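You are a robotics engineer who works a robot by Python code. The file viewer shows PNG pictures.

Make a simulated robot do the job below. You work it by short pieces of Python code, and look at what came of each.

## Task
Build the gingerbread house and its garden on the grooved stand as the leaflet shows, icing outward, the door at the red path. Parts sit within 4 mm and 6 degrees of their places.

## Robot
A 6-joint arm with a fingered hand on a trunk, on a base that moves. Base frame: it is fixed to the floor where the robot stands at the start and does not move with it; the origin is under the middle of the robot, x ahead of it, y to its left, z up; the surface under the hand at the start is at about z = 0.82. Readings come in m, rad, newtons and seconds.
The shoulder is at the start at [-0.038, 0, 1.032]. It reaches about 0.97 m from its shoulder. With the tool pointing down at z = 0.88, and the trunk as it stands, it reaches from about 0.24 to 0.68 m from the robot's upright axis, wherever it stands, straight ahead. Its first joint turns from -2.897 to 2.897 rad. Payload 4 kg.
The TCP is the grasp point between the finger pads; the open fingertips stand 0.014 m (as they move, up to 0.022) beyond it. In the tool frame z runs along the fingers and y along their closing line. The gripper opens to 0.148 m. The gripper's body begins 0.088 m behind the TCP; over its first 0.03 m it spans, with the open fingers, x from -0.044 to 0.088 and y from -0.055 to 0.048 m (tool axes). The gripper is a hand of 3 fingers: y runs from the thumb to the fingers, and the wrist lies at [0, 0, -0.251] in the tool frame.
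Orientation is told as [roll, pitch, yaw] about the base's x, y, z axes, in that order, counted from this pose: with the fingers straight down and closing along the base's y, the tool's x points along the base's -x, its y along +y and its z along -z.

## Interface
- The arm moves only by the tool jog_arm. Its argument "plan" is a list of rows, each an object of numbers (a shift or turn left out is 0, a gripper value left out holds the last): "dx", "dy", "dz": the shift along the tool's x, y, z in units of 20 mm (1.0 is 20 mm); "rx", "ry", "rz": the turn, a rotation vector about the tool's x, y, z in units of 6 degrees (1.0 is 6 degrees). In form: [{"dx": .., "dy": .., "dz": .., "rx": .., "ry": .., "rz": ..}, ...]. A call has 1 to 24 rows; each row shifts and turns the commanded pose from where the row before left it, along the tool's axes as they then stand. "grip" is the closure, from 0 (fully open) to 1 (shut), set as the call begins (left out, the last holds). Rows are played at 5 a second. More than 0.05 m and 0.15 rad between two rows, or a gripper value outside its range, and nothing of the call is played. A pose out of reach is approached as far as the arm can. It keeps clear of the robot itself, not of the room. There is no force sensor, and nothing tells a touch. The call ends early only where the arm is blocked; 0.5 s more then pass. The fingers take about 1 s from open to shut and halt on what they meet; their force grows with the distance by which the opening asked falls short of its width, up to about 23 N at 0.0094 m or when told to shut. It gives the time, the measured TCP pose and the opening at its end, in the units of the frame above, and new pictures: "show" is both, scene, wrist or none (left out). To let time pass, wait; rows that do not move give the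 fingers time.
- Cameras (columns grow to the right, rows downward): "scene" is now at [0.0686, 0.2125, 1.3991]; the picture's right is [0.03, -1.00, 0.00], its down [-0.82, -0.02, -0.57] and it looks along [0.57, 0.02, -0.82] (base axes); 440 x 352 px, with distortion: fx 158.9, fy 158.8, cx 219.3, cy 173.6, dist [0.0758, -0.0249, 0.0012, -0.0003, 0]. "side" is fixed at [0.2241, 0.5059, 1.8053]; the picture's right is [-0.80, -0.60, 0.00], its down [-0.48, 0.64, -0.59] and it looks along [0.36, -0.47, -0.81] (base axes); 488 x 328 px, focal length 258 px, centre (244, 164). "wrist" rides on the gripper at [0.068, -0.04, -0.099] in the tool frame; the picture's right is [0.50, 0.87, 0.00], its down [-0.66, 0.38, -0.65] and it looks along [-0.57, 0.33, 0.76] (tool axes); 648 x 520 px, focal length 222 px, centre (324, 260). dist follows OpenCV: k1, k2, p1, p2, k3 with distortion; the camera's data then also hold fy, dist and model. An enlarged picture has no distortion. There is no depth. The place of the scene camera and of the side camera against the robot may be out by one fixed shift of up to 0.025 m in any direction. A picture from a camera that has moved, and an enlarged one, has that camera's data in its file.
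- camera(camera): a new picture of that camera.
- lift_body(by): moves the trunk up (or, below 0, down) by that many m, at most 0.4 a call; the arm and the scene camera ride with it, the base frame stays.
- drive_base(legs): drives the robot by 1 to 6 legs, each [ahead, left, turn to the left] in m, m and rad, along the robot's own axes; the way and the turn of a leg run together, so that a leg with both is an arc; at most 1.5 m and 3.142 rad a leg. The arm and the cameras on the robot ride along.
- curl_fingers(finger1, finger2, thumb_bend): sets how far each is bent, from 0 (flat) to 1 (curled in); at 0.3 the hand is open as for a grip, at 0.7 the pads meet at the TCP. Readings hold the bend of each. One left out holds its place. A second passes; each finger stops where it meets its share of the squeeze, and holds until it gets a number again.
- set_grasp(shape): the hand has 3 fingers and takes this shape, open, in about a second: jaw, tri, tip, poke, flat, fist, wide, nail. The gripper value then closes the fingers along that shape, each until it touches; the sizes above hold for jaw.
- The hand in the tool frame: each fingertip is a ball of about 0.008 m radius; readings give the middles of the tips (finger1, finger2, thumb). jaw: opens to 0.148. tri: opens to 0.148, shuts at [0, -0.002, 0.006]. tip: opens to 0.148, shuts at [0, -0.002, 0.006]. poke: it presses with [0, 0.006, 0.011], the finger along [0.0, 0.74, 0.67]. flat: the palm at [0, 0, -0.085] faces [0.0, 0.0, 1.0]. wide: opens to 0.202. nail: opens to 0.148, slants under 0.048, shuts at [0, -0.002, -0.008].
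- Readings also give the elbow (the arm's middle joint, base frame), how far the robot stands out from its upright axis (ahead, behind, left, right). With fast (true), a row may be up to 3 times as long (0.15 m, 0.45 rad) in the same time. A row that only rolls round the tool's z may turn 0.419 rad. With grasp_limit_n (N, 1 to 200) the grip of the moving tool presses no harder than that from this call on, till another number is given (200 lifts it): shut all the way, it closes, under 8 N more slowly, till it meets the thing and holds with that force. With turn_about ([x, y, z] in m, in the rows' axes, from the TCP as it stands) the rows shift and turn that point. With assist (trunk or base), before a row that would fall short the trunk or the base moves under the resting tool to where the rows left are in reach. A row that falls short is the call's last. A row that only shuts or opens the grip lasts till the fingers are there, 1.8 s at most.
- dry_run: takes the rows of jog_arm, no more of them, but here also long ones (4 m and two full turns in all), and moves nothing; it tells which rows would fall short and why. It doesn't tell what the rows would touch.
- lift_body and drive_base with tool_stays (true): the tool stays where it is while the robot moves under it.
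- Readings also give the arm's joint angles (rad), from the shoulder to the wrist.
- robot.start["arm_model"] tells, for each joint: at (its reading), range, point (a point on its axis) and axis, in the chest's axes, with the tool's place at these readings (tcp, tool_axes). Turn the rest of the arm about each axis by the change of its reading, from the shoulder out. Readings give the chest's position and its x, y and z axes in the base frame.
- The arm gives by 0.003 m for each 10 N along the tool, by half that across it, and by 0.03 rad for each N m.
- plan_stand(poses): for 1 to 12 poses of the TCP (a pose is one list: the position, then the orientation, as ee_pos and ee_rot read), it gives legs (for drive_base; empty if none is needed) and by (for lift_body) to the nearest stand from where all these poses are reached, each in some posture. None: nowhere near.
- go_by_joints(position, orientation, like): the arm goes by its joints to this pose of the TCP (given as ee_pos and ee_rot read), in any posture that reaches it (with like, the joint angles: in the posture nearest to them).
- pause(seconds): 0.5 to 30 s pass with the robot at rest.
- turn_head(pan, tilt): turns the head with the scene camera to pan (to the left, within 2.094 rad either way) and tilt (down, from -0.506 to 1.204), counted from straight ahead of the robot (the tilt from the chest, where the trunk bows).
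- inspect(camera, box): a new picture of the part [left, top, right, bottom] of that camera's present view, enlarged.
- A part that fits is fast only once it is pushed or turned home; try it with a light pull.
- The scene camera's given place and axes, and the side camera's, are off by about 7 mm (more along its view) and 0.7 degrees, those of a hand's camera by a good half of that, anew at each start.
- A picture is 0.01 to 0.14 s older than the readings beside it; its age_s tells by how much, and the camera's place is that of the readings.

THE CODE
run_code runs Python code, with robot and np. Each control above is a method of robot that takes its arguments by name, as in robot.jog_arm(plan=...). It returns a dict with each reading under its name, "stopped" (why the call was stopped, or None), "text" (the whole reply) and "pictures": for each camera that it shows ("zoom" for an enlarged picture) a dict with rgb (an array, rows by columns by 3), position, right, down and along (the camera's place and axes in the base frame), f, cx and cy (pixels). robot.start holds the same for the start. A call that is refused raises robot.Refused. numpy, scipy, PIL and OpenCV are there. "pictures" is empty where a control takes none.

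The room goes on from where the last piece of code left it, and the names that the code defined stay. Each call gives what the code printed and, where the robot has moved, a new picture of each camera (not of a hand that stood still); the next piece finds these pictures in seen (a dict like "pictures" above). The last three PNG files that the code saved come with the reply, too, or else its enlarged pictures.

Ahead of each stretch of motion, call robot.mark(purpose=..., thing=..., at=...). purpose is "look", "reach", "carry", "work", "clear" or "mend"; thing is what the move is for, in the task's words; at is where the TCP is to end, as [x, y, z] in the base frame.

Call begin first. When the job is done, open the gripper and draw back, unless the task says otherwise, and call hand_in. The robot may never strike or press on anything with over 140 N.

Request:
begin()

```text
The code runs in /workdir/runs/start0.
t: 0.0
ee_pos: [0.3781, -0.1159, 1.0698]
ee_rot: [0.0, 0.001, 0.001]
gripper_width: 0.1479
shape: jaw
bend: [0.3, 0.3, 0.3]
fingertips: [[0.071, 0.041, 0.0058], [-0.071, 0.0406, 0.0062], [0.0003, -0.0818, 0.0063]]
joint angles: [0.316, -0.028, 0.0, 1.756, 0.061, 1.239, -1.901]
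elbow: [0.0548, -0.0112, 1.3975]
trunk travel left (down, up): [-0.183, 0.134]
robot x, y, heading: [-0.001, 0.0017, -0.001]
stands out: [0.461, 0.312, 0.332, 0.26]
chest position: [-0.0676, 0.001, 1.0373]
chest axes: [[0.9828, 0.0, -0.1848], [0.0, 1.0, 0.0], [0.1848, 0.0, 0.9828]]
head pan, tilt: [0.028, 0.96]
at 0 s; pictures: scene, wrist, side
```

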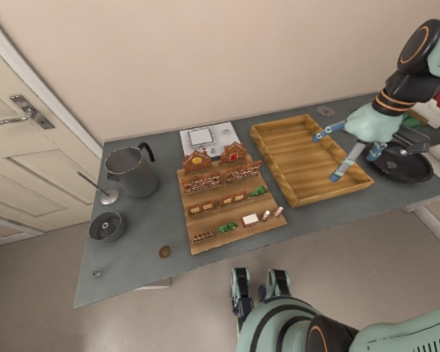

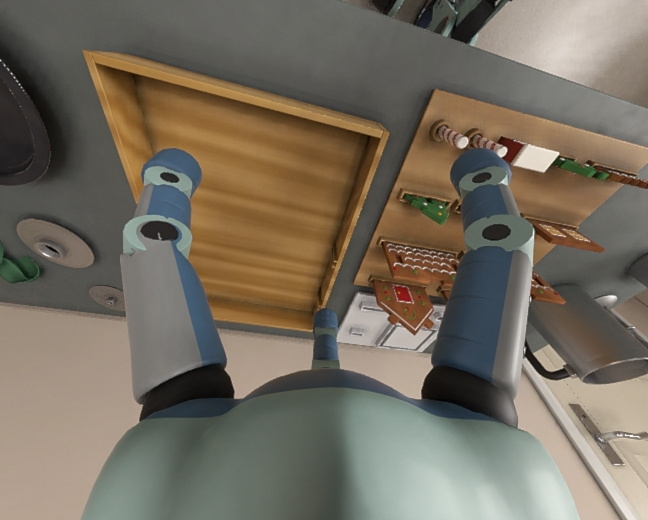

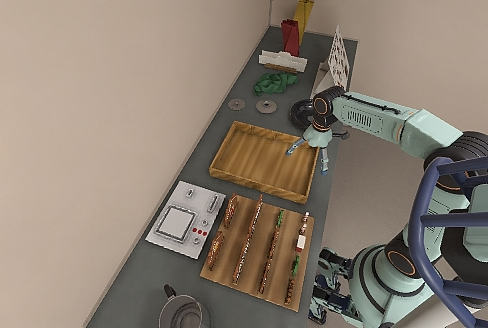

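```python
import numpy as np, json
from PIL import Image
print({k:(v if k not in('pictures','text') else None) for k,v in robot.start.items()})
def save(p,name,scale=1):
    im=Image.fromarray(p['rgb'])
    if scale!=1: im=im.resize((int(im.width*scale),int(im.height*scale)),Image.LANCZOS)
    im.save(name)
def info(p): return {k:v for k,v in p.items() if k!='rgb'}
for k,p in robot.start['pictures'].items(): print(k,info(p))
r=robot.inspect(camera='scene',box=[165,110,305,260]); z1=r['pictures']['zoom']; print(info(z1),z1['rgb'].shape); save(z1,'a.png')
r=robot.inspect(camera='side',box=[135,170,325,320]); z2=r['pictures']['zoom']; print(info(z2),z2['rgb'].shape); save(z2,'b.png')
r=robot.inspect(camera='side',box=[230,0,370,130]); z3=r['pictures']['zoom']; save(z3,'c.png')
```

```text
{'stopped': None, 'text': None, 't': 0.0, 'ee_pos': [0.3781, -0.1159, 1.0698], 'ee_rot': [0.0, 0.001, 0.001], 'gripper_width': 0.1479, 'shape': 'jaw', 'bend': [0.3, 0.3, 0.3], 'fingertips': [[0.071, 0.041, 0.0058], [-0.071, 0.0406, 0.0062], [0.0003, -0.0818, 0.0063]], 'joint angles': [0.316, -0.028, 0.0, 1.756, 0.061, 1.239, -1.901], 'elbow': [0.0548, -0.0112, 1.3975], 'trunk travel left (down, up)': [-0.183, 0.134], 'robot x, y, heading': [-0.001, 0.0017, -0.001], 'stands out': [0.461, 0.312, 0.332, 0.26], 'chest position': [-0.0676, 0.001, 1.0373], 'chest axes': [[0.9828, 0.0, -0.1848], [0.0, 1.0, 0.0], [0.1848, 0.0, 0.9828]], 'head pan, tilt': [0.028, 0.96], 'pictures': None, 'arm_model': {'at': [0.31573, -0.02845, 0.0, 1.75528, 0.06074, 1.23849, -1.90136], 'range': [[-2.86234, 2.86234], [-1.46608, 2.05949], [0.0, 0.0], [0.03491, 2.56563], [-2.86234, 2.86234], [-2.00713, 2.00713], [-3.00197, 3.00197]], 'point': [[0.03, 0.0, -0.1675], [0.03, 0.0, 0.0], [0.027, 0.001, 0.1123], [0.056, -0.0085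, 0.3753], [0.1655, -0.0443, 0.3957], [0.3861, -0.1163, 0.3592], [0.3991, -0.1164, 0.2904]], 'axis': [[0.0, 0.0, -1.0], [0.3105, 0.9506, 0.0], [0.0, 0.0, 0.0], [0.3105, 0.9506, 0.0], [0.939, -0.3068, -0.1555], [0.3189, 0.9459, 0.0599], [0.1847, -0.0001, -0.9828]], 'slides': [False, False, False, False, False, False, False], 'tcp': [0.4324, -0.1164, 0.1128], 'tool_axes': [[-0.9828, -0.0001, -0.1847], [-0.0001, 1.0, -0.0001], [0.1847, -0.0001, -0.9828]]}}
scene {'position': array([0.0686, 0.2125, 1.3991]), 'right': array([ 0.028 , -0.9996,  0.    ]), 'down': array([-0.8189, -0.0229, -0.5735]), 'along': array([ 0.5733,  0.016 , -0.8192]), 'f': 158.9, 'cx': 219.3, 'cy': 173.6, 'fy': 158.8, 'dist': array([ 0.0758, -0.0249,  0.0012, -0.0003,  0.    ]), 'model': 'radial', 'age_s': 0.05}
wrist {'position': array([ 0.3099, -0.1572,  1.167 ]), 'right': array([-0.5012,  0.8654, -0.001 ]), 'down': array([0.6553, 0.3803, 0.6527]), 'along': array([ 0.5652,  0.3264, -0.7576]), 'f': 222.1, 'cx': 324.0, 'cy': 260.0, 'age_s': 0.045}
side {'position': array([0.2241, 0.5059, 1.8053]), 'right': array([-0.7996, -0.6005,  0.    ]), 'down': array([-0.4842,  0.6448, -0.5914]), 'along': array([ 0.3551, -0.4729, -0.8063]), 'f': 257.5, 'cx': 244.0, 'cy': 164.0, 'age_s': 0.025}
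{'position': array([0.0686, 0.2125, 1.3991]), 'right': array([ 0.028 , -0.9996,  0.    ]), 'down': array([-0.8189, -0.0229, -0.5735]), 'along': array([ 0.5733,  0.016 , -0.8192]), 'f': 377.7, 'cx': 183.9, 'cy': 149.7, 'age_s': 0.05} (351, 440, 3)
{'position': array([0.2241, 0.5059, 1.8053]), 'right': array([-0.7996, -0.6005,  0.    ]), 'down': array([-0.4842,  0.6448, -0.5914]), 'along': array([ 0.3551, -0.4729, -0.8063]), 'f': 563.1, 'cx': 274.6, 'cy': -13.1, 'age_s': 0.025} (328, 488, 3)
at 0 s; pictures: a.png, b.png, c.png
```

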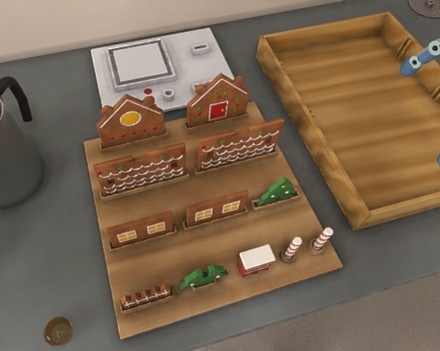

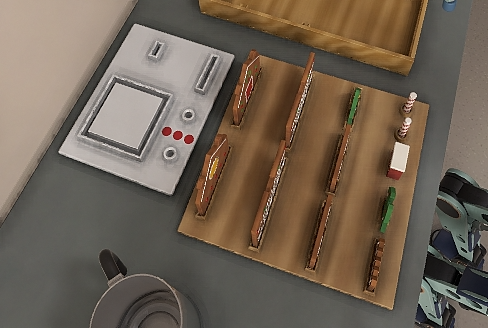

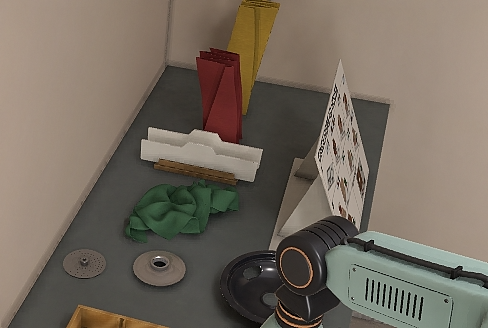

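```python
import cv2
def ray(p,u,v):
    if 'dist' in p:
        K=np.array([[p['f'],0,p['cx']],[0,p['fy'],p['cy']],[0,0,1]])
        x,y=cv2.undistortPoints(np.array([[[u,v]]],float),K,np.array(p['dist']))[0,0]
    else: x=(u-p['cx'])/p['f']; y=(v-p['cy'])/p['f']
    d=x*np.array(p['right'])+y*np.array(p['down'])+np.array(p['along'])
    return np.array(p['position']),d/np.linalg.norm(d)
def onz(p,u,v,z):
    o,d=ray(p,u,v); return o+d*(z-o[2])/d[2]
def proj(p,X):
    X=np.atleast_2d(X)-np.array(p['position'])
    z=X@p['along']; x=X@p['right']/z; y=X@p['down']/z
    if 'dist' in p:
        k1,k2,p1,p2,k3=p['dist']; r2=x*x+y*y; c=1+k1*r2+k2*r2*r2
        x,y=x*c+2*p1*x*y+p2*(r2+2*x*x), y*c+p1*(r2+2*y*y)+2*p2*x*y
    return np.c_[x*p['f']+p['cx'],y*p.get('fy',p['f'])+p['cy']]
def tri(obs):
    A=np.zeros((3,3));b=np.zeros(3);R=[]
    for p,u,v in obs:
        o,d=ray(p,u,v); M=np.eye(3)-np.outer(d,d); A+=M;b+=M@o;R.append((o,M))
    X=np.linalg.solve(A,b)
    return X,[float(np.linalg.norm(M@(X-o))) for o,M in R]
np.set_printoptions(precision=4,suppress=True,linewidth=150)
for uv in [(292,158),(277,225),(362,225),(366,175)]: print(onz(z3,*uv,0.82))
print('stand',[onz(z1,*uv,0.83) for uv in [(91,49),(209,27),(235,86),(103,117)]])
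print('stand',[onz(z2,*uv,0.83) for uv in [(58,152),(135,24),(236,53),(172,194)]])
print('rack',[onz(z1,*uv,0.825) for uv in [(84,141),(254,101),(342,266),(121,339)]])
r=robot.inspect(camera='side',box=[140,178,230,260]); z4=r['pictures']['zoom']; save(z4,'a.png',2)
r=robot.inspect(camera='scene',box=[175,115,250,175]); z5=r['pictures']['zoom']; save(z5,'b.png',2)
r=robot.inspect(camera='side',box=[300,20,380,100]); z6=r['pictures']['zoom']; save(z6,'c.png',2)
```

```text
[ 0.7615 -1.0434  0.82  ]
[ 0.661  -0.7697  0.82  ]
[ 0.4985 -0.8917  0.82  ]
[ 0.5738 -1.0889  0.82  ]
stand [array([0.7389, 0.4414, 0.83  ]), array([0.825 , 0.1738, 0.83  ]), array([0.632 , 0.1216, 0.83  ]), array([0.5406, 0.3841, 0.83  ])]
stand [array([0.7425, 0.4533, 0.83  ]), array([0.8257, 0.181 , 0.83  ]), array([0.6173, 0.1094, 0.83  ]), array([0.5315, 0.3855, 0.83  ])]
rack [array([0.4851, 0.4126, 0.825 ]), array([0.5956, 0.0842, 0.825 ]), array([ 0.2605, -0.0236,  0.825 ]), array([0.1507, 0.3012, 0.825 ])]
at 0 s; pictures: a.png, b.png, c.png
```

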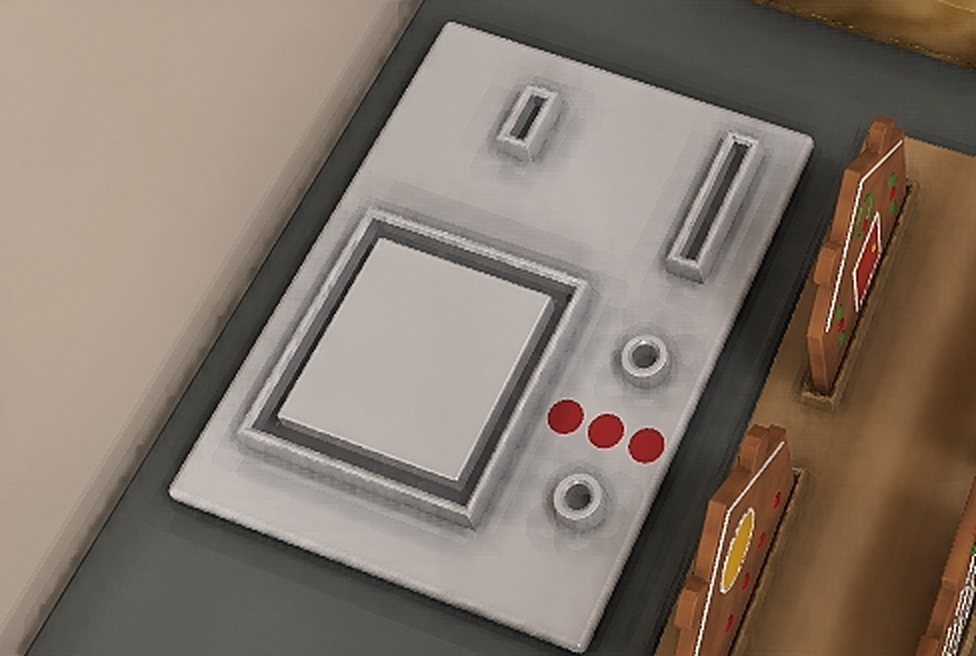

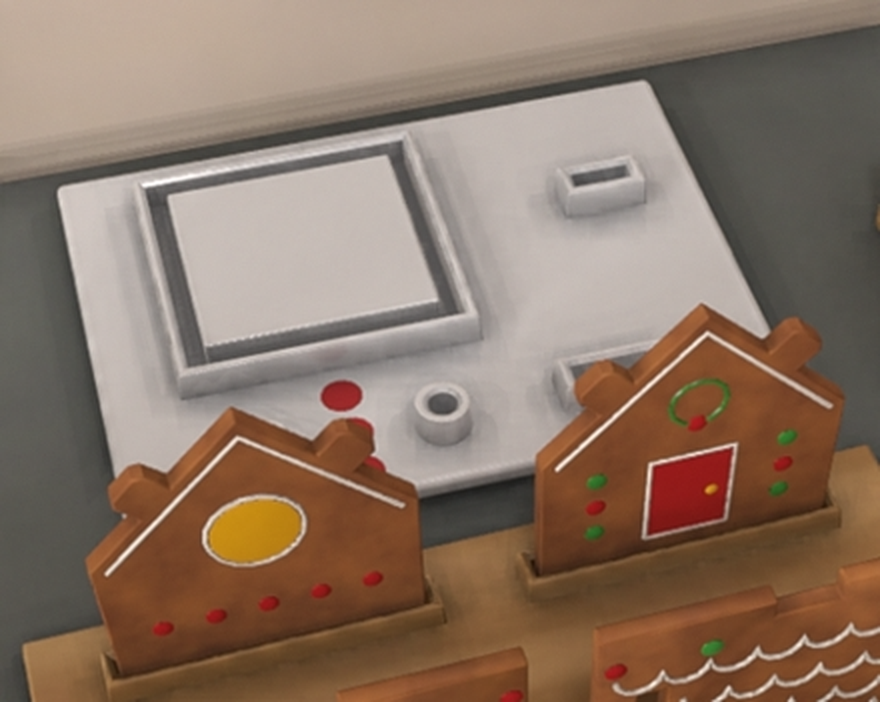

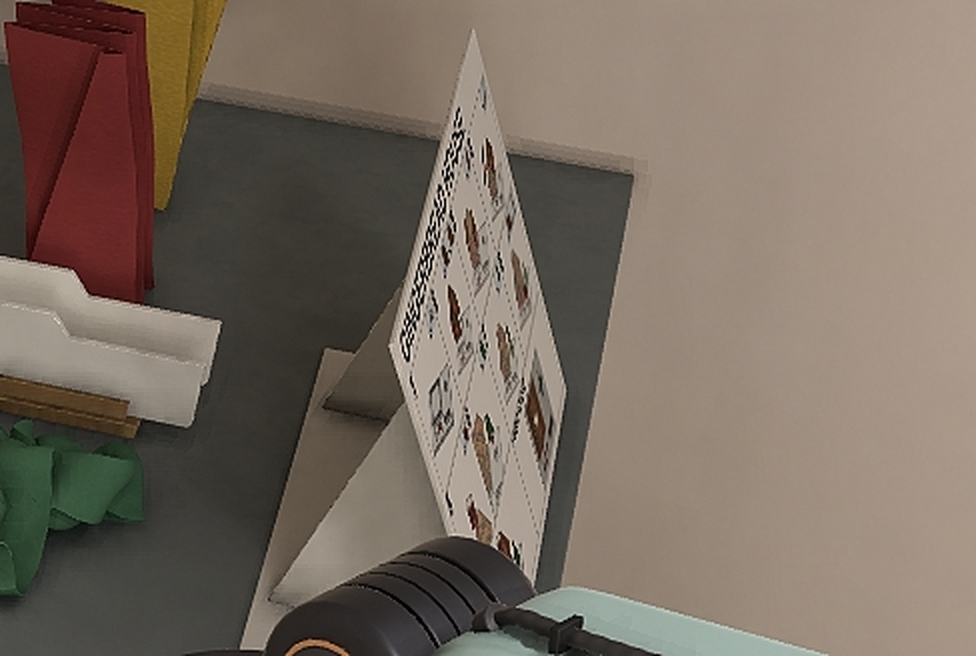

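```python
robot.mark(purpose='look',thing='leaflet',at=robot.start['ee_pos'])
r=robot.turn_head(pan=-1.05,tilt=0.4)
sc=r['pictures']['scene']; print(info(sc)); print(r['text'])
save(sc,'a.png',2)
s0=robot.start['pictures']['scene']
print([onz(s0,*uv,0.82) for uv in [(75,307),(250,255),(436,198),(105,141),(370,95)]])
```

```text
{'position': array([0.0387, 0.1031, 1.4607]), 'right': array([-0.868 , -0.4966,  0.    ]), 'down': array([-0.1935,  0.3382, -0.921 ]), 'along': array([ 0.4574, -0.7994, -0.3897]), 'f': 158.9, 'cx': 219.3, 'cy': 173.6, 'fy': 158.8, 'dist': array([ 0.0758, -0.0249,  0.0012, -0.0003,  0.    ]), 'model': 'radial', 'age_s': 0.033}
t: 1.7
ee_pos: [0.3781, -0.1159, 1.0698]
ee_rot: [0.0, 0.001, 0.001]
gripper_width: 0.1479
shape: jaw
bend: [0.3, 0.3, 0.3]
fingertips: [[0.071, 0.041, 0.0058], [-0.071, 0.0406, 0.0062], [0.0003, -0.0818, 0.0063]]
joint angles: [0.316, -0.028, 0.0, 1.756, 0.061, 1.239, -1.901]
elbow: [0.0548, -0.0112, 1.3975]
trunk travel left (down, up): [-0.183, 0.134]
robot x, y, heading: [-0.001, 0.0017, -0.001]
stands out: [0.461, 0.312, 0.359, 0.26]
chest position: [-0.0676, 0.001, 1.0373]
chest axes: [[0.9828, 0.0, -0.1848], [0.0, 1.0, 0.0], [0.1848, 0.0, 0.9828]]
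head pan, tilt: [-1.051, 0.4]
[array([0.0237, 0.6011, 0.82  ]), array([0.1563, 0.1158, 0.82  ]), array([ 0.3846, -0.6084,  0.82  ]), array([0.6577, 0.8012, 0.82  ]), array([ 1.1096, -0.713 ,  0.82  ])]
at 2 s; pictures: scene, wrist, side, a.png
```

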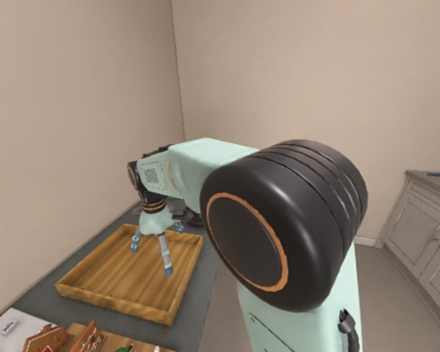

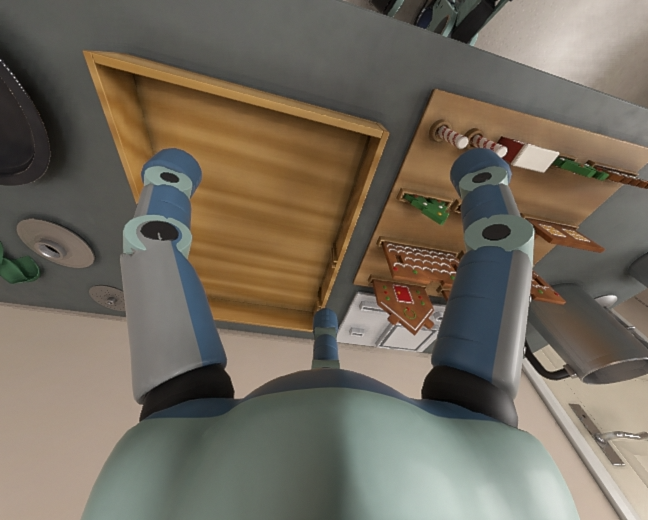

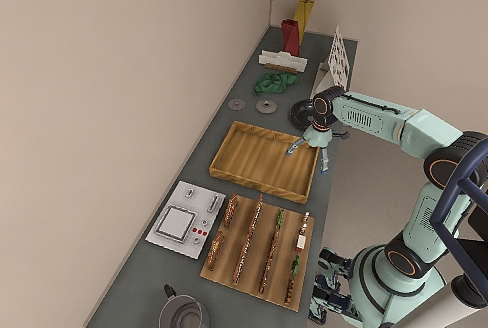

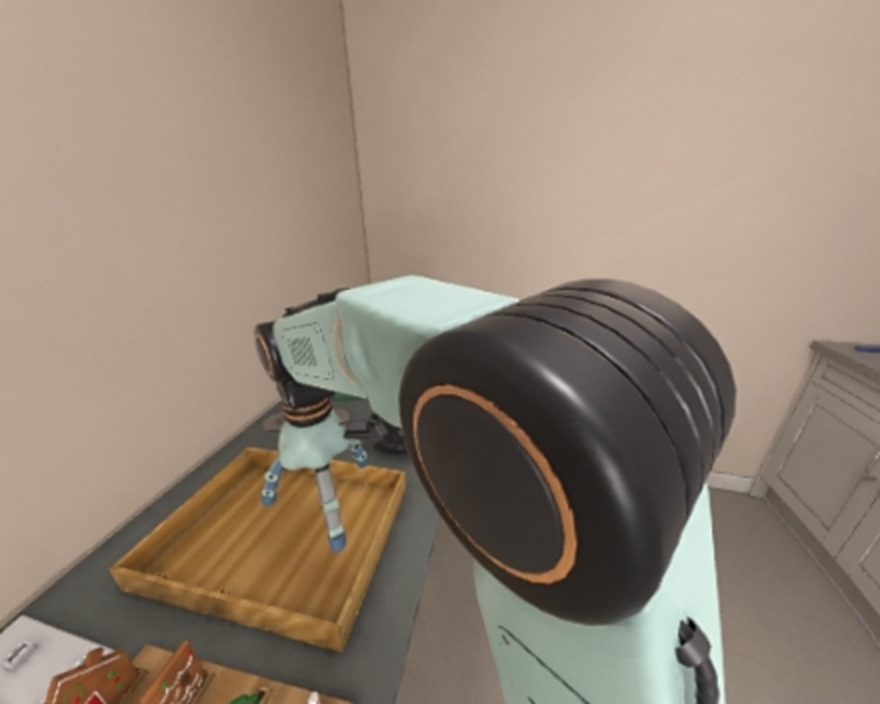

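```python
r=robot.inspect(camera='side',box=[300,20,380,74]); za=r['pictures']['zoom']; print(info(za),za['rgb'].shape)
r=robot.inspect(camera='side',box=[300,55,380,109]); zb=r['pictures']['zoom']; print(info(zb))
save(za,'a.png',2); save(zb,'b.png',2)
```

```text
{'position': array([0.2241, 0.5059, 1.8053]), 'right': array([-0.7996, -0.6005,  0.    ]), 'down': array([-0.4842,  0.6448, -0.5914]), 'along': array([ 0.3551, -0.4729, -0.8063]), 'f': 1564.1, 'cx': -339.1, 'cy': 874.7, 'age_s': 0.041} (328, 488, 3)
{'position': array([0.2241, 0.5059, 1.8053]), 'right': array([-0.7996, -0.6005,  0.    ]), 'down': array([-0.4842,  0.6448, -0.5914]), 'along': array([ 0.3551, -0.4729, -0.8063]), 'f': 1564.1, 'cx': -339.1, 'cy': 662.1, 'age_s': 0.041}
at 2 s; pictures: a.png, b.png
```

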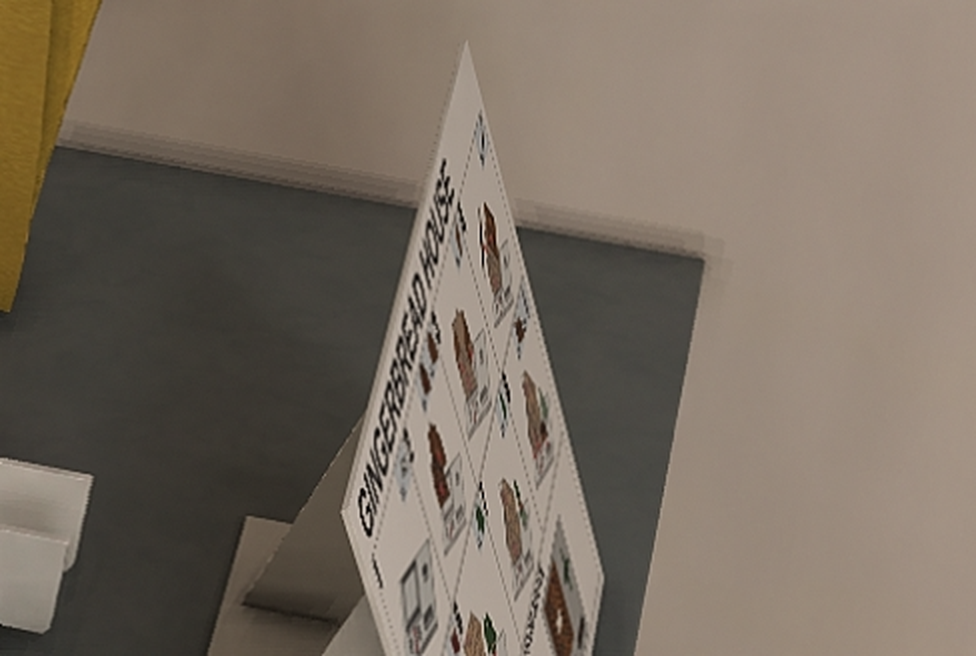

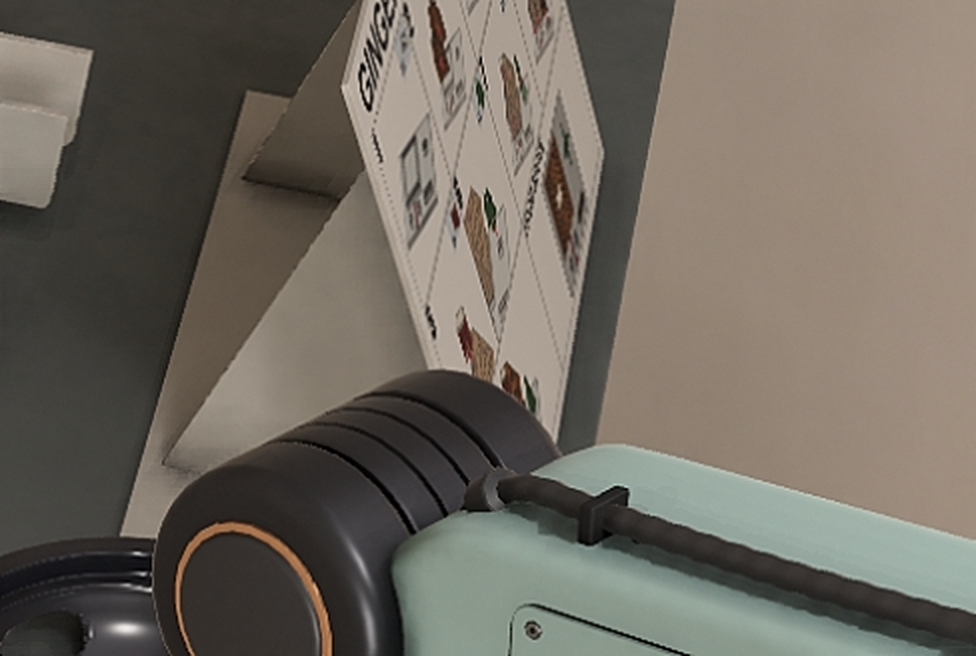

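```python
def avgzoom(cam,box,n=4):
    ims=[]
    for i in range(n):
        p=robot.inspect(camera=cam,box=box)['pictures']['zoom']; ims.append(p['rgb'].astype(float))
    p=dict(p); p['rgb']=np.clip(np.mean(ims,0),0,255).astype(np.uint8); return p
za=avgzoom('side',[300,20,380,74]); zb=avgzoom('side',[300,55,380,109])
BR=onz(zb,604/2,150/2,0.83); Bm=onz(zb,556/2,440/2,0.83); print(BR,Bm)
e=(BR-Bm)/np.linalg.norm(BR-Bm); print(e)
# top right corner lies in the vertical plane through BR perpendicular to e
o,d=ray(za,466/2,41/2); TR=o+d*((BR-o)@e)/(d@e); print(TR)
up=TR-BR; H=np.linalg.norm(up); up/=H; nL=np.cross(e,up); print(H,up,nL)
o,d=ray(za,342/2,513/2); TL=o+d*((BR-o)@nL)/(d@nL); print(TL,np.linalg.norm(TL-TR))
def rect(ps,O,ex,ey,W,H,res):
    xs,ys=np.meshgrid(np.arange(0,W,res),np.arange(0,H,res))
    X=O+xs[...,None]*ex+ys[...,None]*ey
    out=np.zeros(xs.shape+(3,),np.uint8)
    for p in ps:
        uv=proj(p,X.reshape(-1,3)).reshape(xs.shape+(2,)).astype(np.float32)
        im=cv2.remap(p['rgb'],uv[...,0],uv[...,1],cv2.INTER_CUBIC)
        m=(uv[...,0]>=0)&(uv[...,1]>=0)&(uv[...,0]<p['rgb'].shape[1]-1)&(uv[...,1]<p['rgb'].shape[0]-1)
        out[m]=im[m]
    return out
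WL=np.linalg.norm(TL-TR)
Image.fromarray(rect([za,zb],TL,e,-up,WL,H,0.0004)).save('a.png')
```

```text
[ 0.5731 -1.0983  0.83  ] [ 0.4934 -0.8554  0.83  ]
[ 0.3118 -0.9501  0.    ]
[ 0.712  -1.0527  1.0842]
0.2932836942742916 [0.4737 0.1555 0.8669] [-0.8236 -0.2703  0.4985]
[ 0.5825 -0.6527  1.0871] 0.420463511264416
at 2 s; pictures: a.png
```

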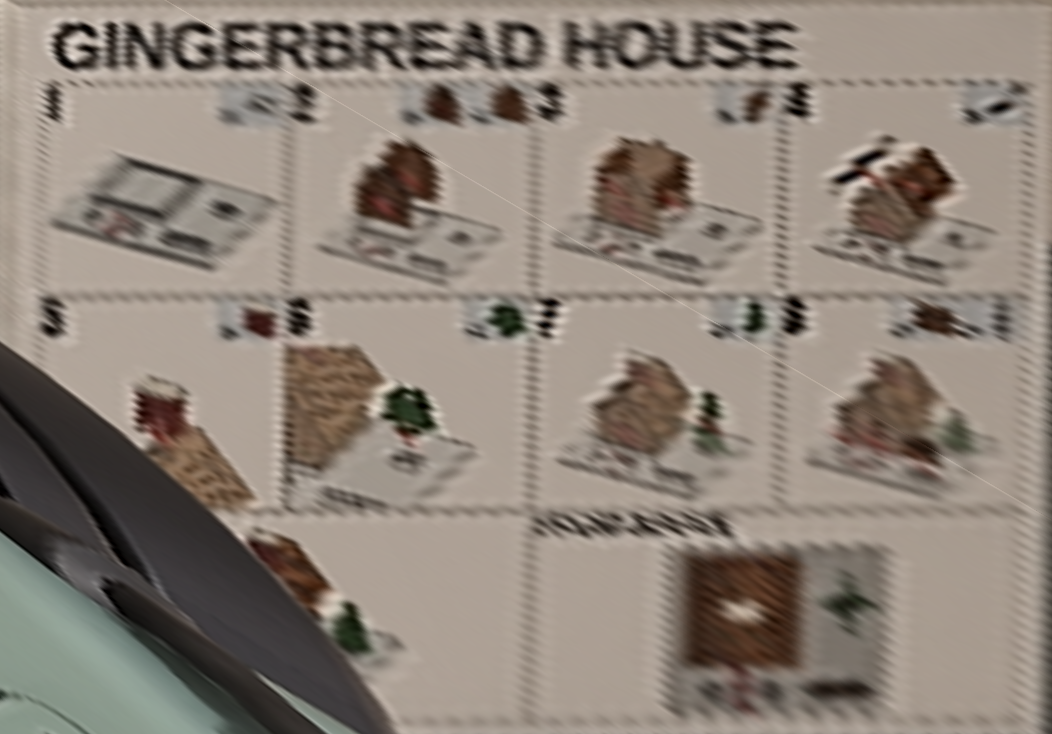

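```python
from scipy.spatial.transform import Rotation as Rot, Slerp
R0=np.diag([-1.,1,-1])
def rpy2R(a): return Rot.from_euler('xyz',a).as_matrix()@R0
def R2rpy(R): return Rot.from_matrix(R@R0).as_euler('xyz')
def Rax(ax,deg):
    ax=np.array(ax,float); return Rot.from_rotvec(ax/np.linalg.norm(ax)*np.radians(deg)).as_matrix()
def Rz(deg): return Rax([0,0,1],deg)
S={'r':robot.start}
def cur(): r=S['r']; return np.array(r['ee_pos']),rpy2R(r['ee_rot'])
def poses2rows(p0,Ra,poses):
    rows=[];p,R=p0,Ra
    for q,Q in poses:
        d=R.T@(q-p)/0.02; w=Rot.from_matrix(R.T@Q).as_rotvec()/np.radians(6)
        rows.append(dict(dx=float(d[0]),dy=float(d[1]),dz=float(d[2]),rx=float(w[0]),ry=float(w[1]),rz=float(w[2])))
        p,R=q,Q
    return rows
def line(p0,Ra,p1,Rb,step=0.04,ang=0.13,n=None):
    w=Rot.from_matrix(Rb@Ra.T).as_rotvec()
    if n is None: n=max(1,int(np.ceil(max(np.linalg.norm(p1-p0)/step,np.linalg.norm(w)/ang))))
    return [(p0+(p1-p0)*k/n,Rot.from_rotvec(w*k/n).as_matrix()@Ra) for k in range(1,n+1)]
# wrist camera in the tool frame
p0,Ra=cur(); w0=robot.start['pictures']['wrist']
camT=Ra.T@(w0['position']-p0); camR=Ra.T@np.c_[w0['right'],w0['down'],w0['along']]; print(camT,camR)
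def wcam(p,R):
    M=R@camR; return dict(position=p+R@camT,right=M[:,0],down=M[:,1],along=M[:,2],f=222.1,cx=324.,cy=260.)
LC=np.array([TL,TR,BR,TL-up*H])
for pos,yaw,tilt in [((0.27,-0.52,1.14),-75,25),((0.25,-0.55,1.15),-72,28),((0.25,-0.5,1.15),-75,28)]:
    az=np.radians(yaw+30)
    Rb=Rax([np.sin(az),-np.cos(az),0],tilt)@Rz(yaw)@R0
    c=wcam(np.array(pos),Rb); dd=c['position']-LC.mean(0)
    print(pos,proj(c,LC).round(0).tolist(),dd@nL/np.linalg.norm(dd),np.linalg.norm(dd))
    rows=poses2rows(p0,Ra,line(p0,Ra,np.array(pos),Rb))
    print(len(rows),robot.dry_run(plan=rows)['text'])
```

```text
[ 0.0683 -0.0412 -0.0971] [[ 0.5003 -0.655  -0.5663]
 [ 0.8659  0.3796  0.3258]
 [ 0.0015 -0.6534  0.757 ]]
(0.27, -0.52, 1.14) [[390.0, 300.0], [306.0, 325.0], [272.0, 252.0], [323.0, 176.0]] 0.5094817805550358 0.6291112418723027
11 every row is in reach
fingertips at the last pose, as now bent (base frame): [[0.296, -0.446, 1.116], [0.324, -0.575, 1.168], [0.195, -0.546, 1.116]]
(0.25, -0.55, 1.15) [[398.0, 286.0], [306.0, 311.0], [272.0, 237.0], [334.0, 160.0]] 0.563861504574547 0.6255932068479784
12 every row is in reach
fingertips at the last pose, as now bent (base frame): [[0.272, -0.475, 1.124], [0.306, -0.601, 1.182], [0.177, -0.581, 1.124]]
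(0.25, -0.5, 1.15) [[385.0, 290.0], [307.0, 313.0], [274.0, 243.0], [324.0, 172.0]] 0.5075306107317744 0.6593270408463499
11 every row is in reach
fingertips at the last pose, as now bent (base frame): [[0.276, -0.427, 1.124], [0.303, -0.554, 1.182], [0.176, -0.527, 1.124]]
at 2 s; pictures: scene, wrist, side
```

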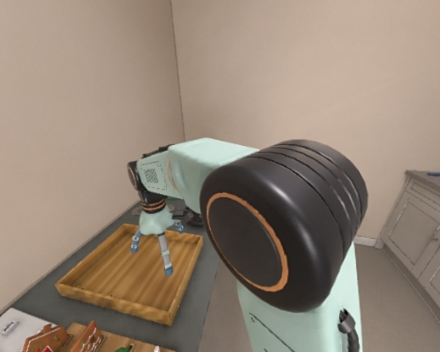

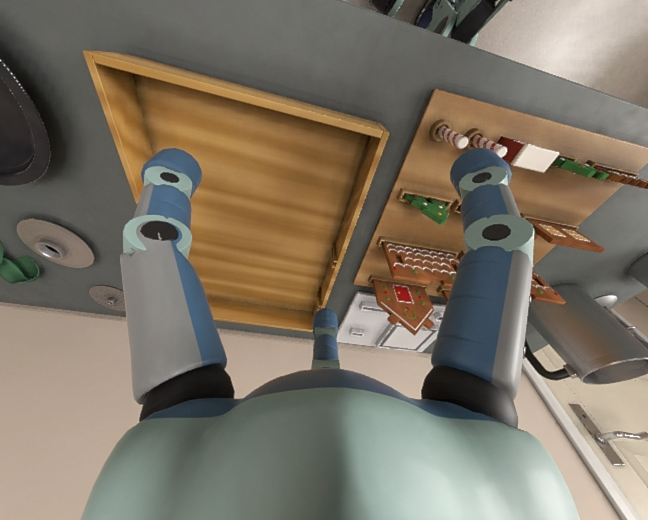

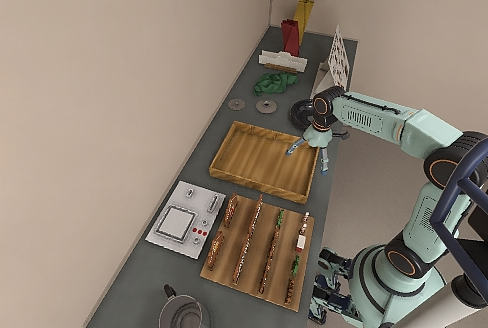

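```python
PICS={}
PICS['w0_a']=avgzoom('wrist',[420,100,560,212],2)
PICS['w0_b']=avgzoom('wrist',[345,225,475,329+10],2)
PICS['w0_c']=avgzoom('wrist',[520,130,648,260],2)
for k,f in zip(['w0_a','w0_b','w0_c'],'abc'): save(PICS[k],f+'.png',1.5)
```

```text
at 2 s; pictures: a.png, b.png, c.png
```

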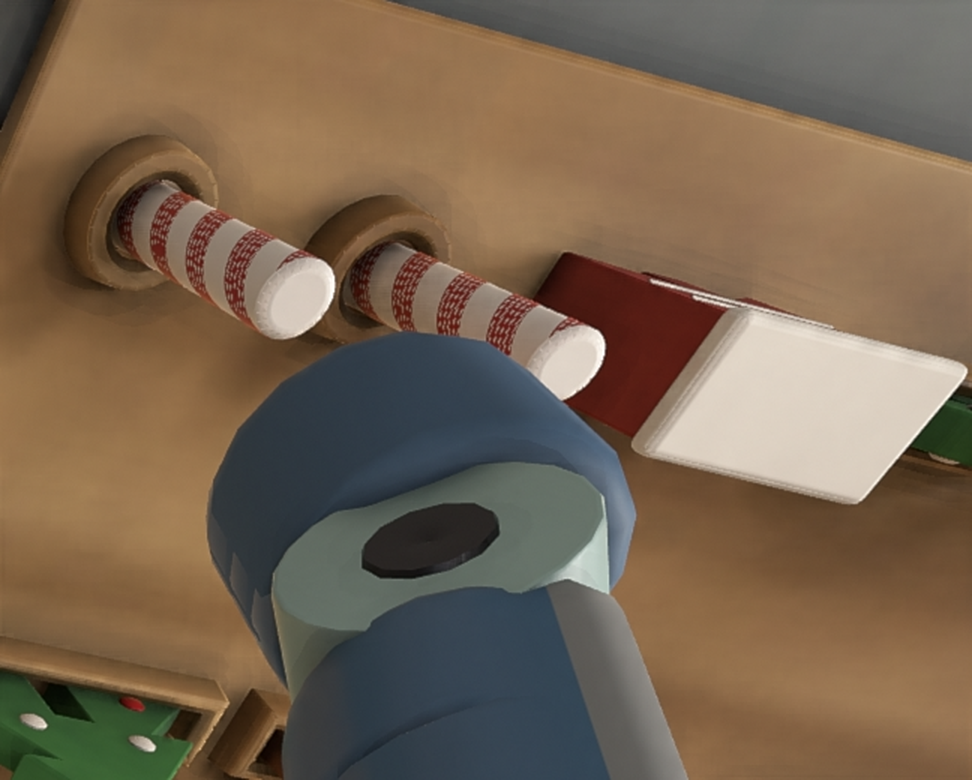

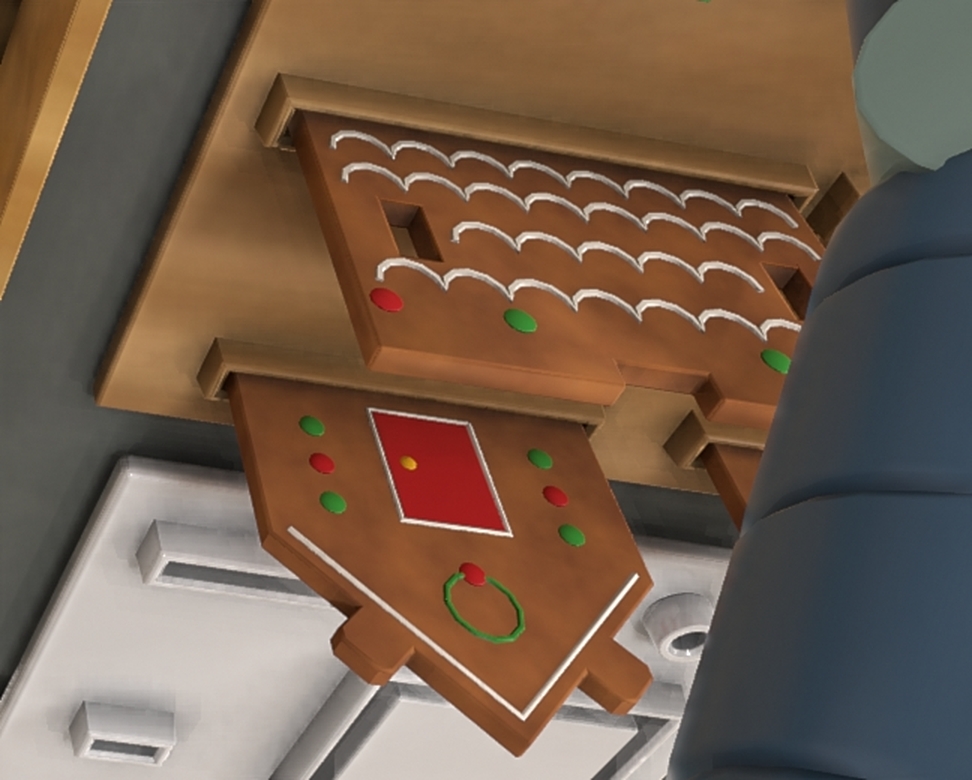

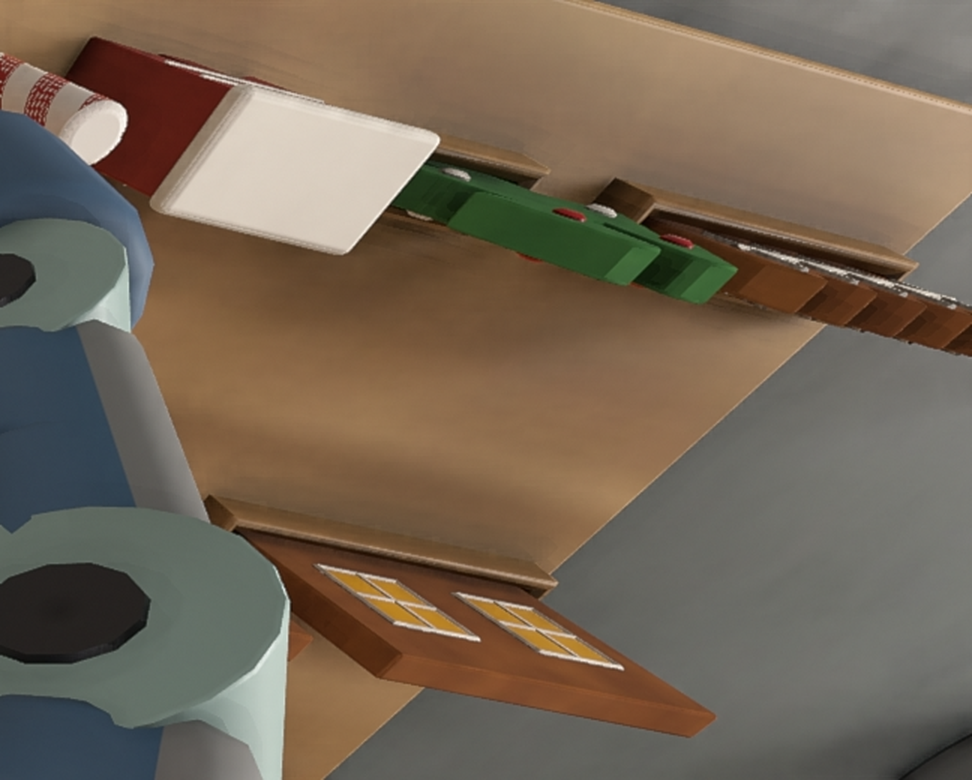

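```python
PICS['s_a']=avgzoom('side',[200,188,280,242],3)
PICS['s_b']=avgzoom('side',[250,203,330,257],3)
PICS['s_c']=avgzoom('side',[245,252,325,306],3)
PICS['s_d']=avgzoom('side',[195,232,275,286],3)
PICS['s_e']=avgzoom('side',[145,178,225,232],3)
PICS['s_f']=avgzoom('side',[140,205,220,259],3)
for k,f in zip(['s_a','s_b','s_c'],'abc'): save(PICS[k],f+'.png',2)
```

```text
at 2 s; pictures: a.png, b.png, c.png
```

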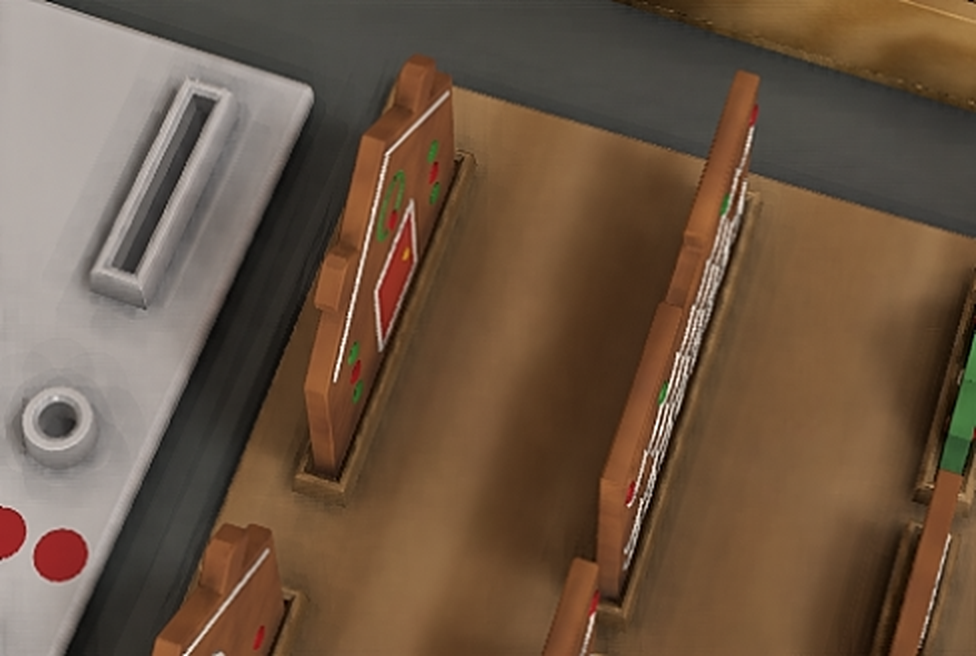

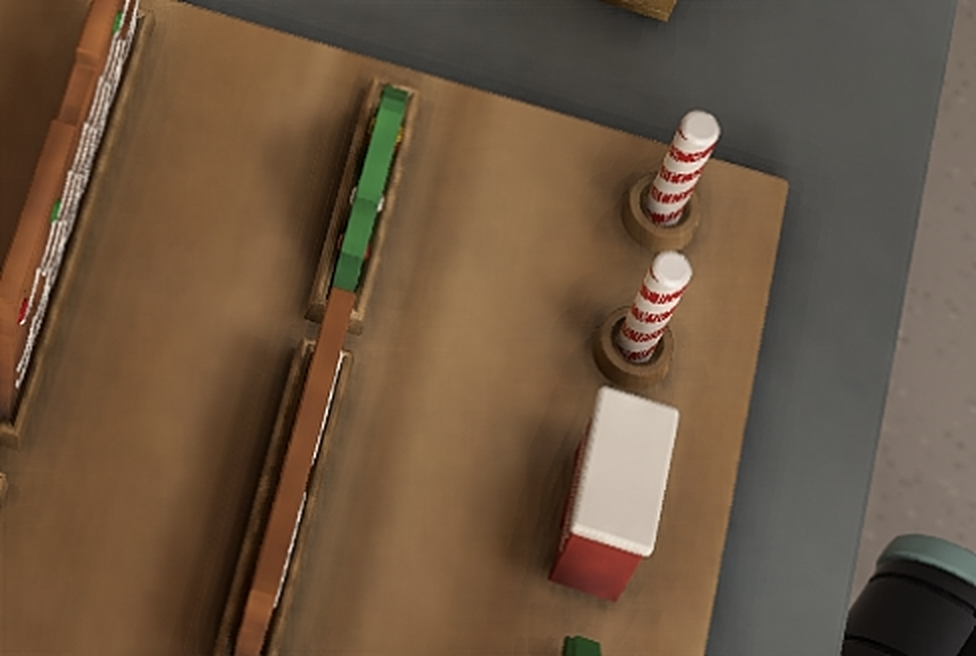

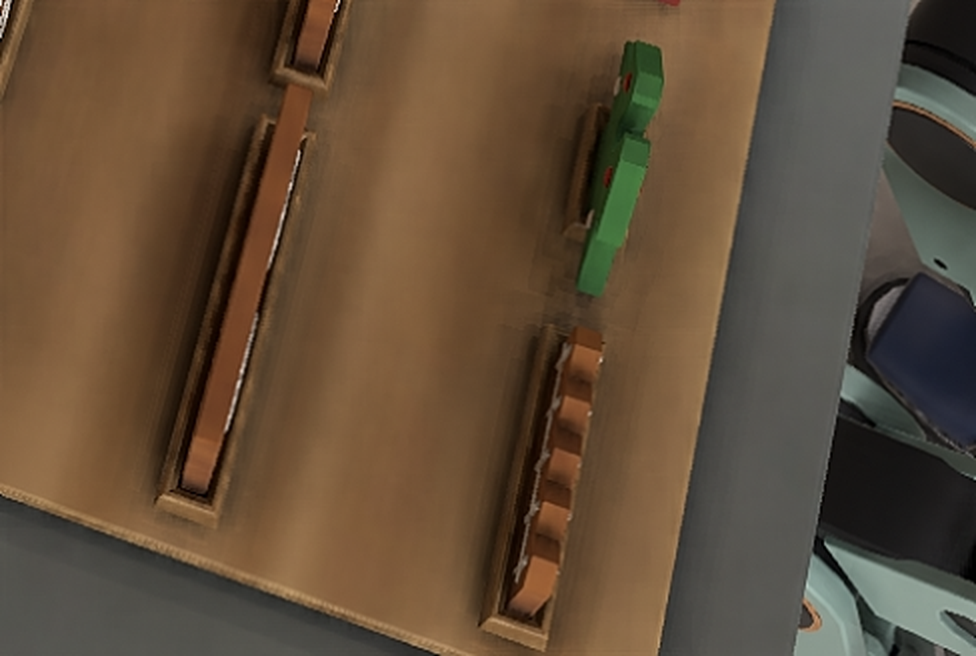

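```python
LOG=[]
def upd(r):
    S['r']=r; LOG.append({k:v for k,v in r.items() if k not in('pictures','text')})
    return r
def brief(r):
    print('t',r['t'],'pos',r['ee_pos'],'rot',np.degrees(r['ee_rot']).round(2),'w',r['gripper_width'],'q',r['joint angles'],'stopped',r['stopped'])
yaw,tilt=-72,28; az=np.radians(yaw+30)
Rb=Rax([np.sin(az),-np.cos(az),0],tilt)@Rz(yaw)@R0; pb=np.array([0.25,-0.55,1.15])
robot.mark(purpose='look',thing='leaflet',at=pb.tolist())
p0,Ra=cur()
r=upd(robot.jog_arm(plan=poses2rows(p0,Ra,line(p0,Ra,pb,Rb)),show='wrist')); brief(r); print(np.degrees(R2rpy(Rb)))
print(r['text'])
w=r['pictures']['wrist']; uv=proj(w,LC); print(uv)
```

```text
t 4.6 pos [0.2492, -0.5512, 1.1494] rot [ 15.01 -23.84 -75.34] w 0.1479 q [1.293, 0.291, 0.0, 1.325, 0.473, 1.075, -1.703] stopped None
[ 14.888  -23.9898 -75.1803]
t: 4.6
ee_pos: [0.2492, -0.5512, 1.1494]
ee_rot: [0.262, -0.416, -1.315]
gripper_width: 0.1479
shape: jaw
bend: [0.3, 0.3, 0.3]
fingertips: [[0.071, 0.041, 0.0058], [-0.071, 0.0406, 0.0062], [0.0003, -0.0818, 0.0063]]
joint angles: [1.293, 0.291, 0.0, 1.325, 0.473, 1.075, -1.703]
elbow: [0.0672, -0.1388, 1.3677]
joints allow a turn about the tool's z of: [4.712, -1.222]
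trunk travel left (down, up): [-0.183, 0.134]
robot x, y, heading: [-0.001, 0.0017, -0.001]
stands out: [0.319, 0.312, 0.36, 0.614]
chest position: [-0.0676, 0.0013, 1.0373]
chest axes: [[0.9828, 0.0, -0.1848], [0.0, 1.0, -0.0003], [0.1848, 0.0003, 0.9828]]
head pan, tilt: [-1.051, 0.4]
[[398.2919 285.9678]
 [306.7577 311.5642]
 [272.2101 237.7773]
 [333.7032 159.7781]]
at 5 s; pictures: scene, wrist, side
```

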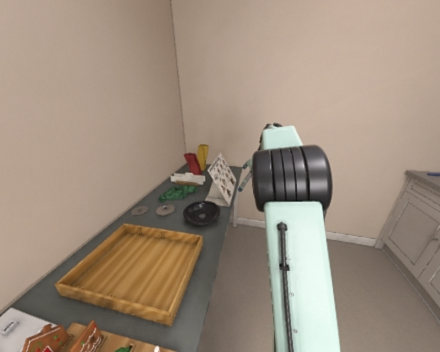

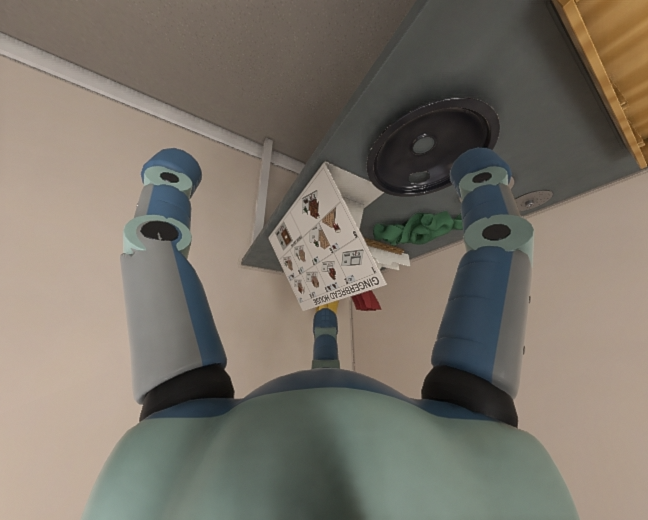

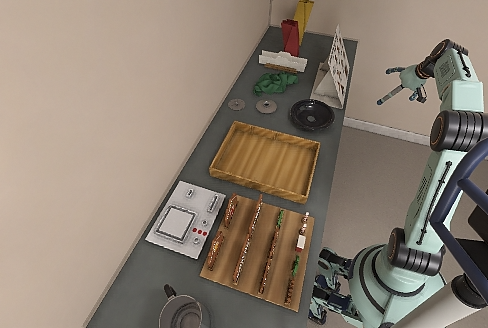

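```python
L=[avgzoom('wrist',b,3) for b in ([262,155,370,241],[290,200,398,286],[262,232,370,318],[285,230,393,316],[262,200,370,286])]
w=seen['wrist']
# fit the plane's pose from the four corners
cs=np.array([[386.5,285],[304,309.5],[268.5,237],[325,161.5]])
obj=np.array([[0,0,0],[.42,0,0],[.42,.297,0],[0,.297,0]],float)
K=np.array([[w['f'],0,w['cx']],[0,w['f'],w['cy']],[0,0,1]])
ok,rv,tv=cv2.solvePnP(obj,cs,K,None,flags=cv2.SOLVEPNP_IPPE)
Rc=np.c_[w['right'],w['down'],w['along']]; Rl=Rc@cv2.Rodrigues(rv)[0]; Ol=w['position']+Rc@tv.ravel()
print(Ol,Rl)
big=rect(L,Ol,Rl[:,0],Rl[:,1],.42,.297,0.00025)
Image.fromarray(big).save('a.png'); print(big.shape)
```

```text
[ 0.5864 -0.6775  1.0798] [[ 0.3145 -0.4918  0.8119]
 [-0.9491 -0.1495  0.277 ]
 [-0.0148 -0.8578 -0.5139]]
(1188, 1680, 3)
at 5 s; pictures: a.png
```

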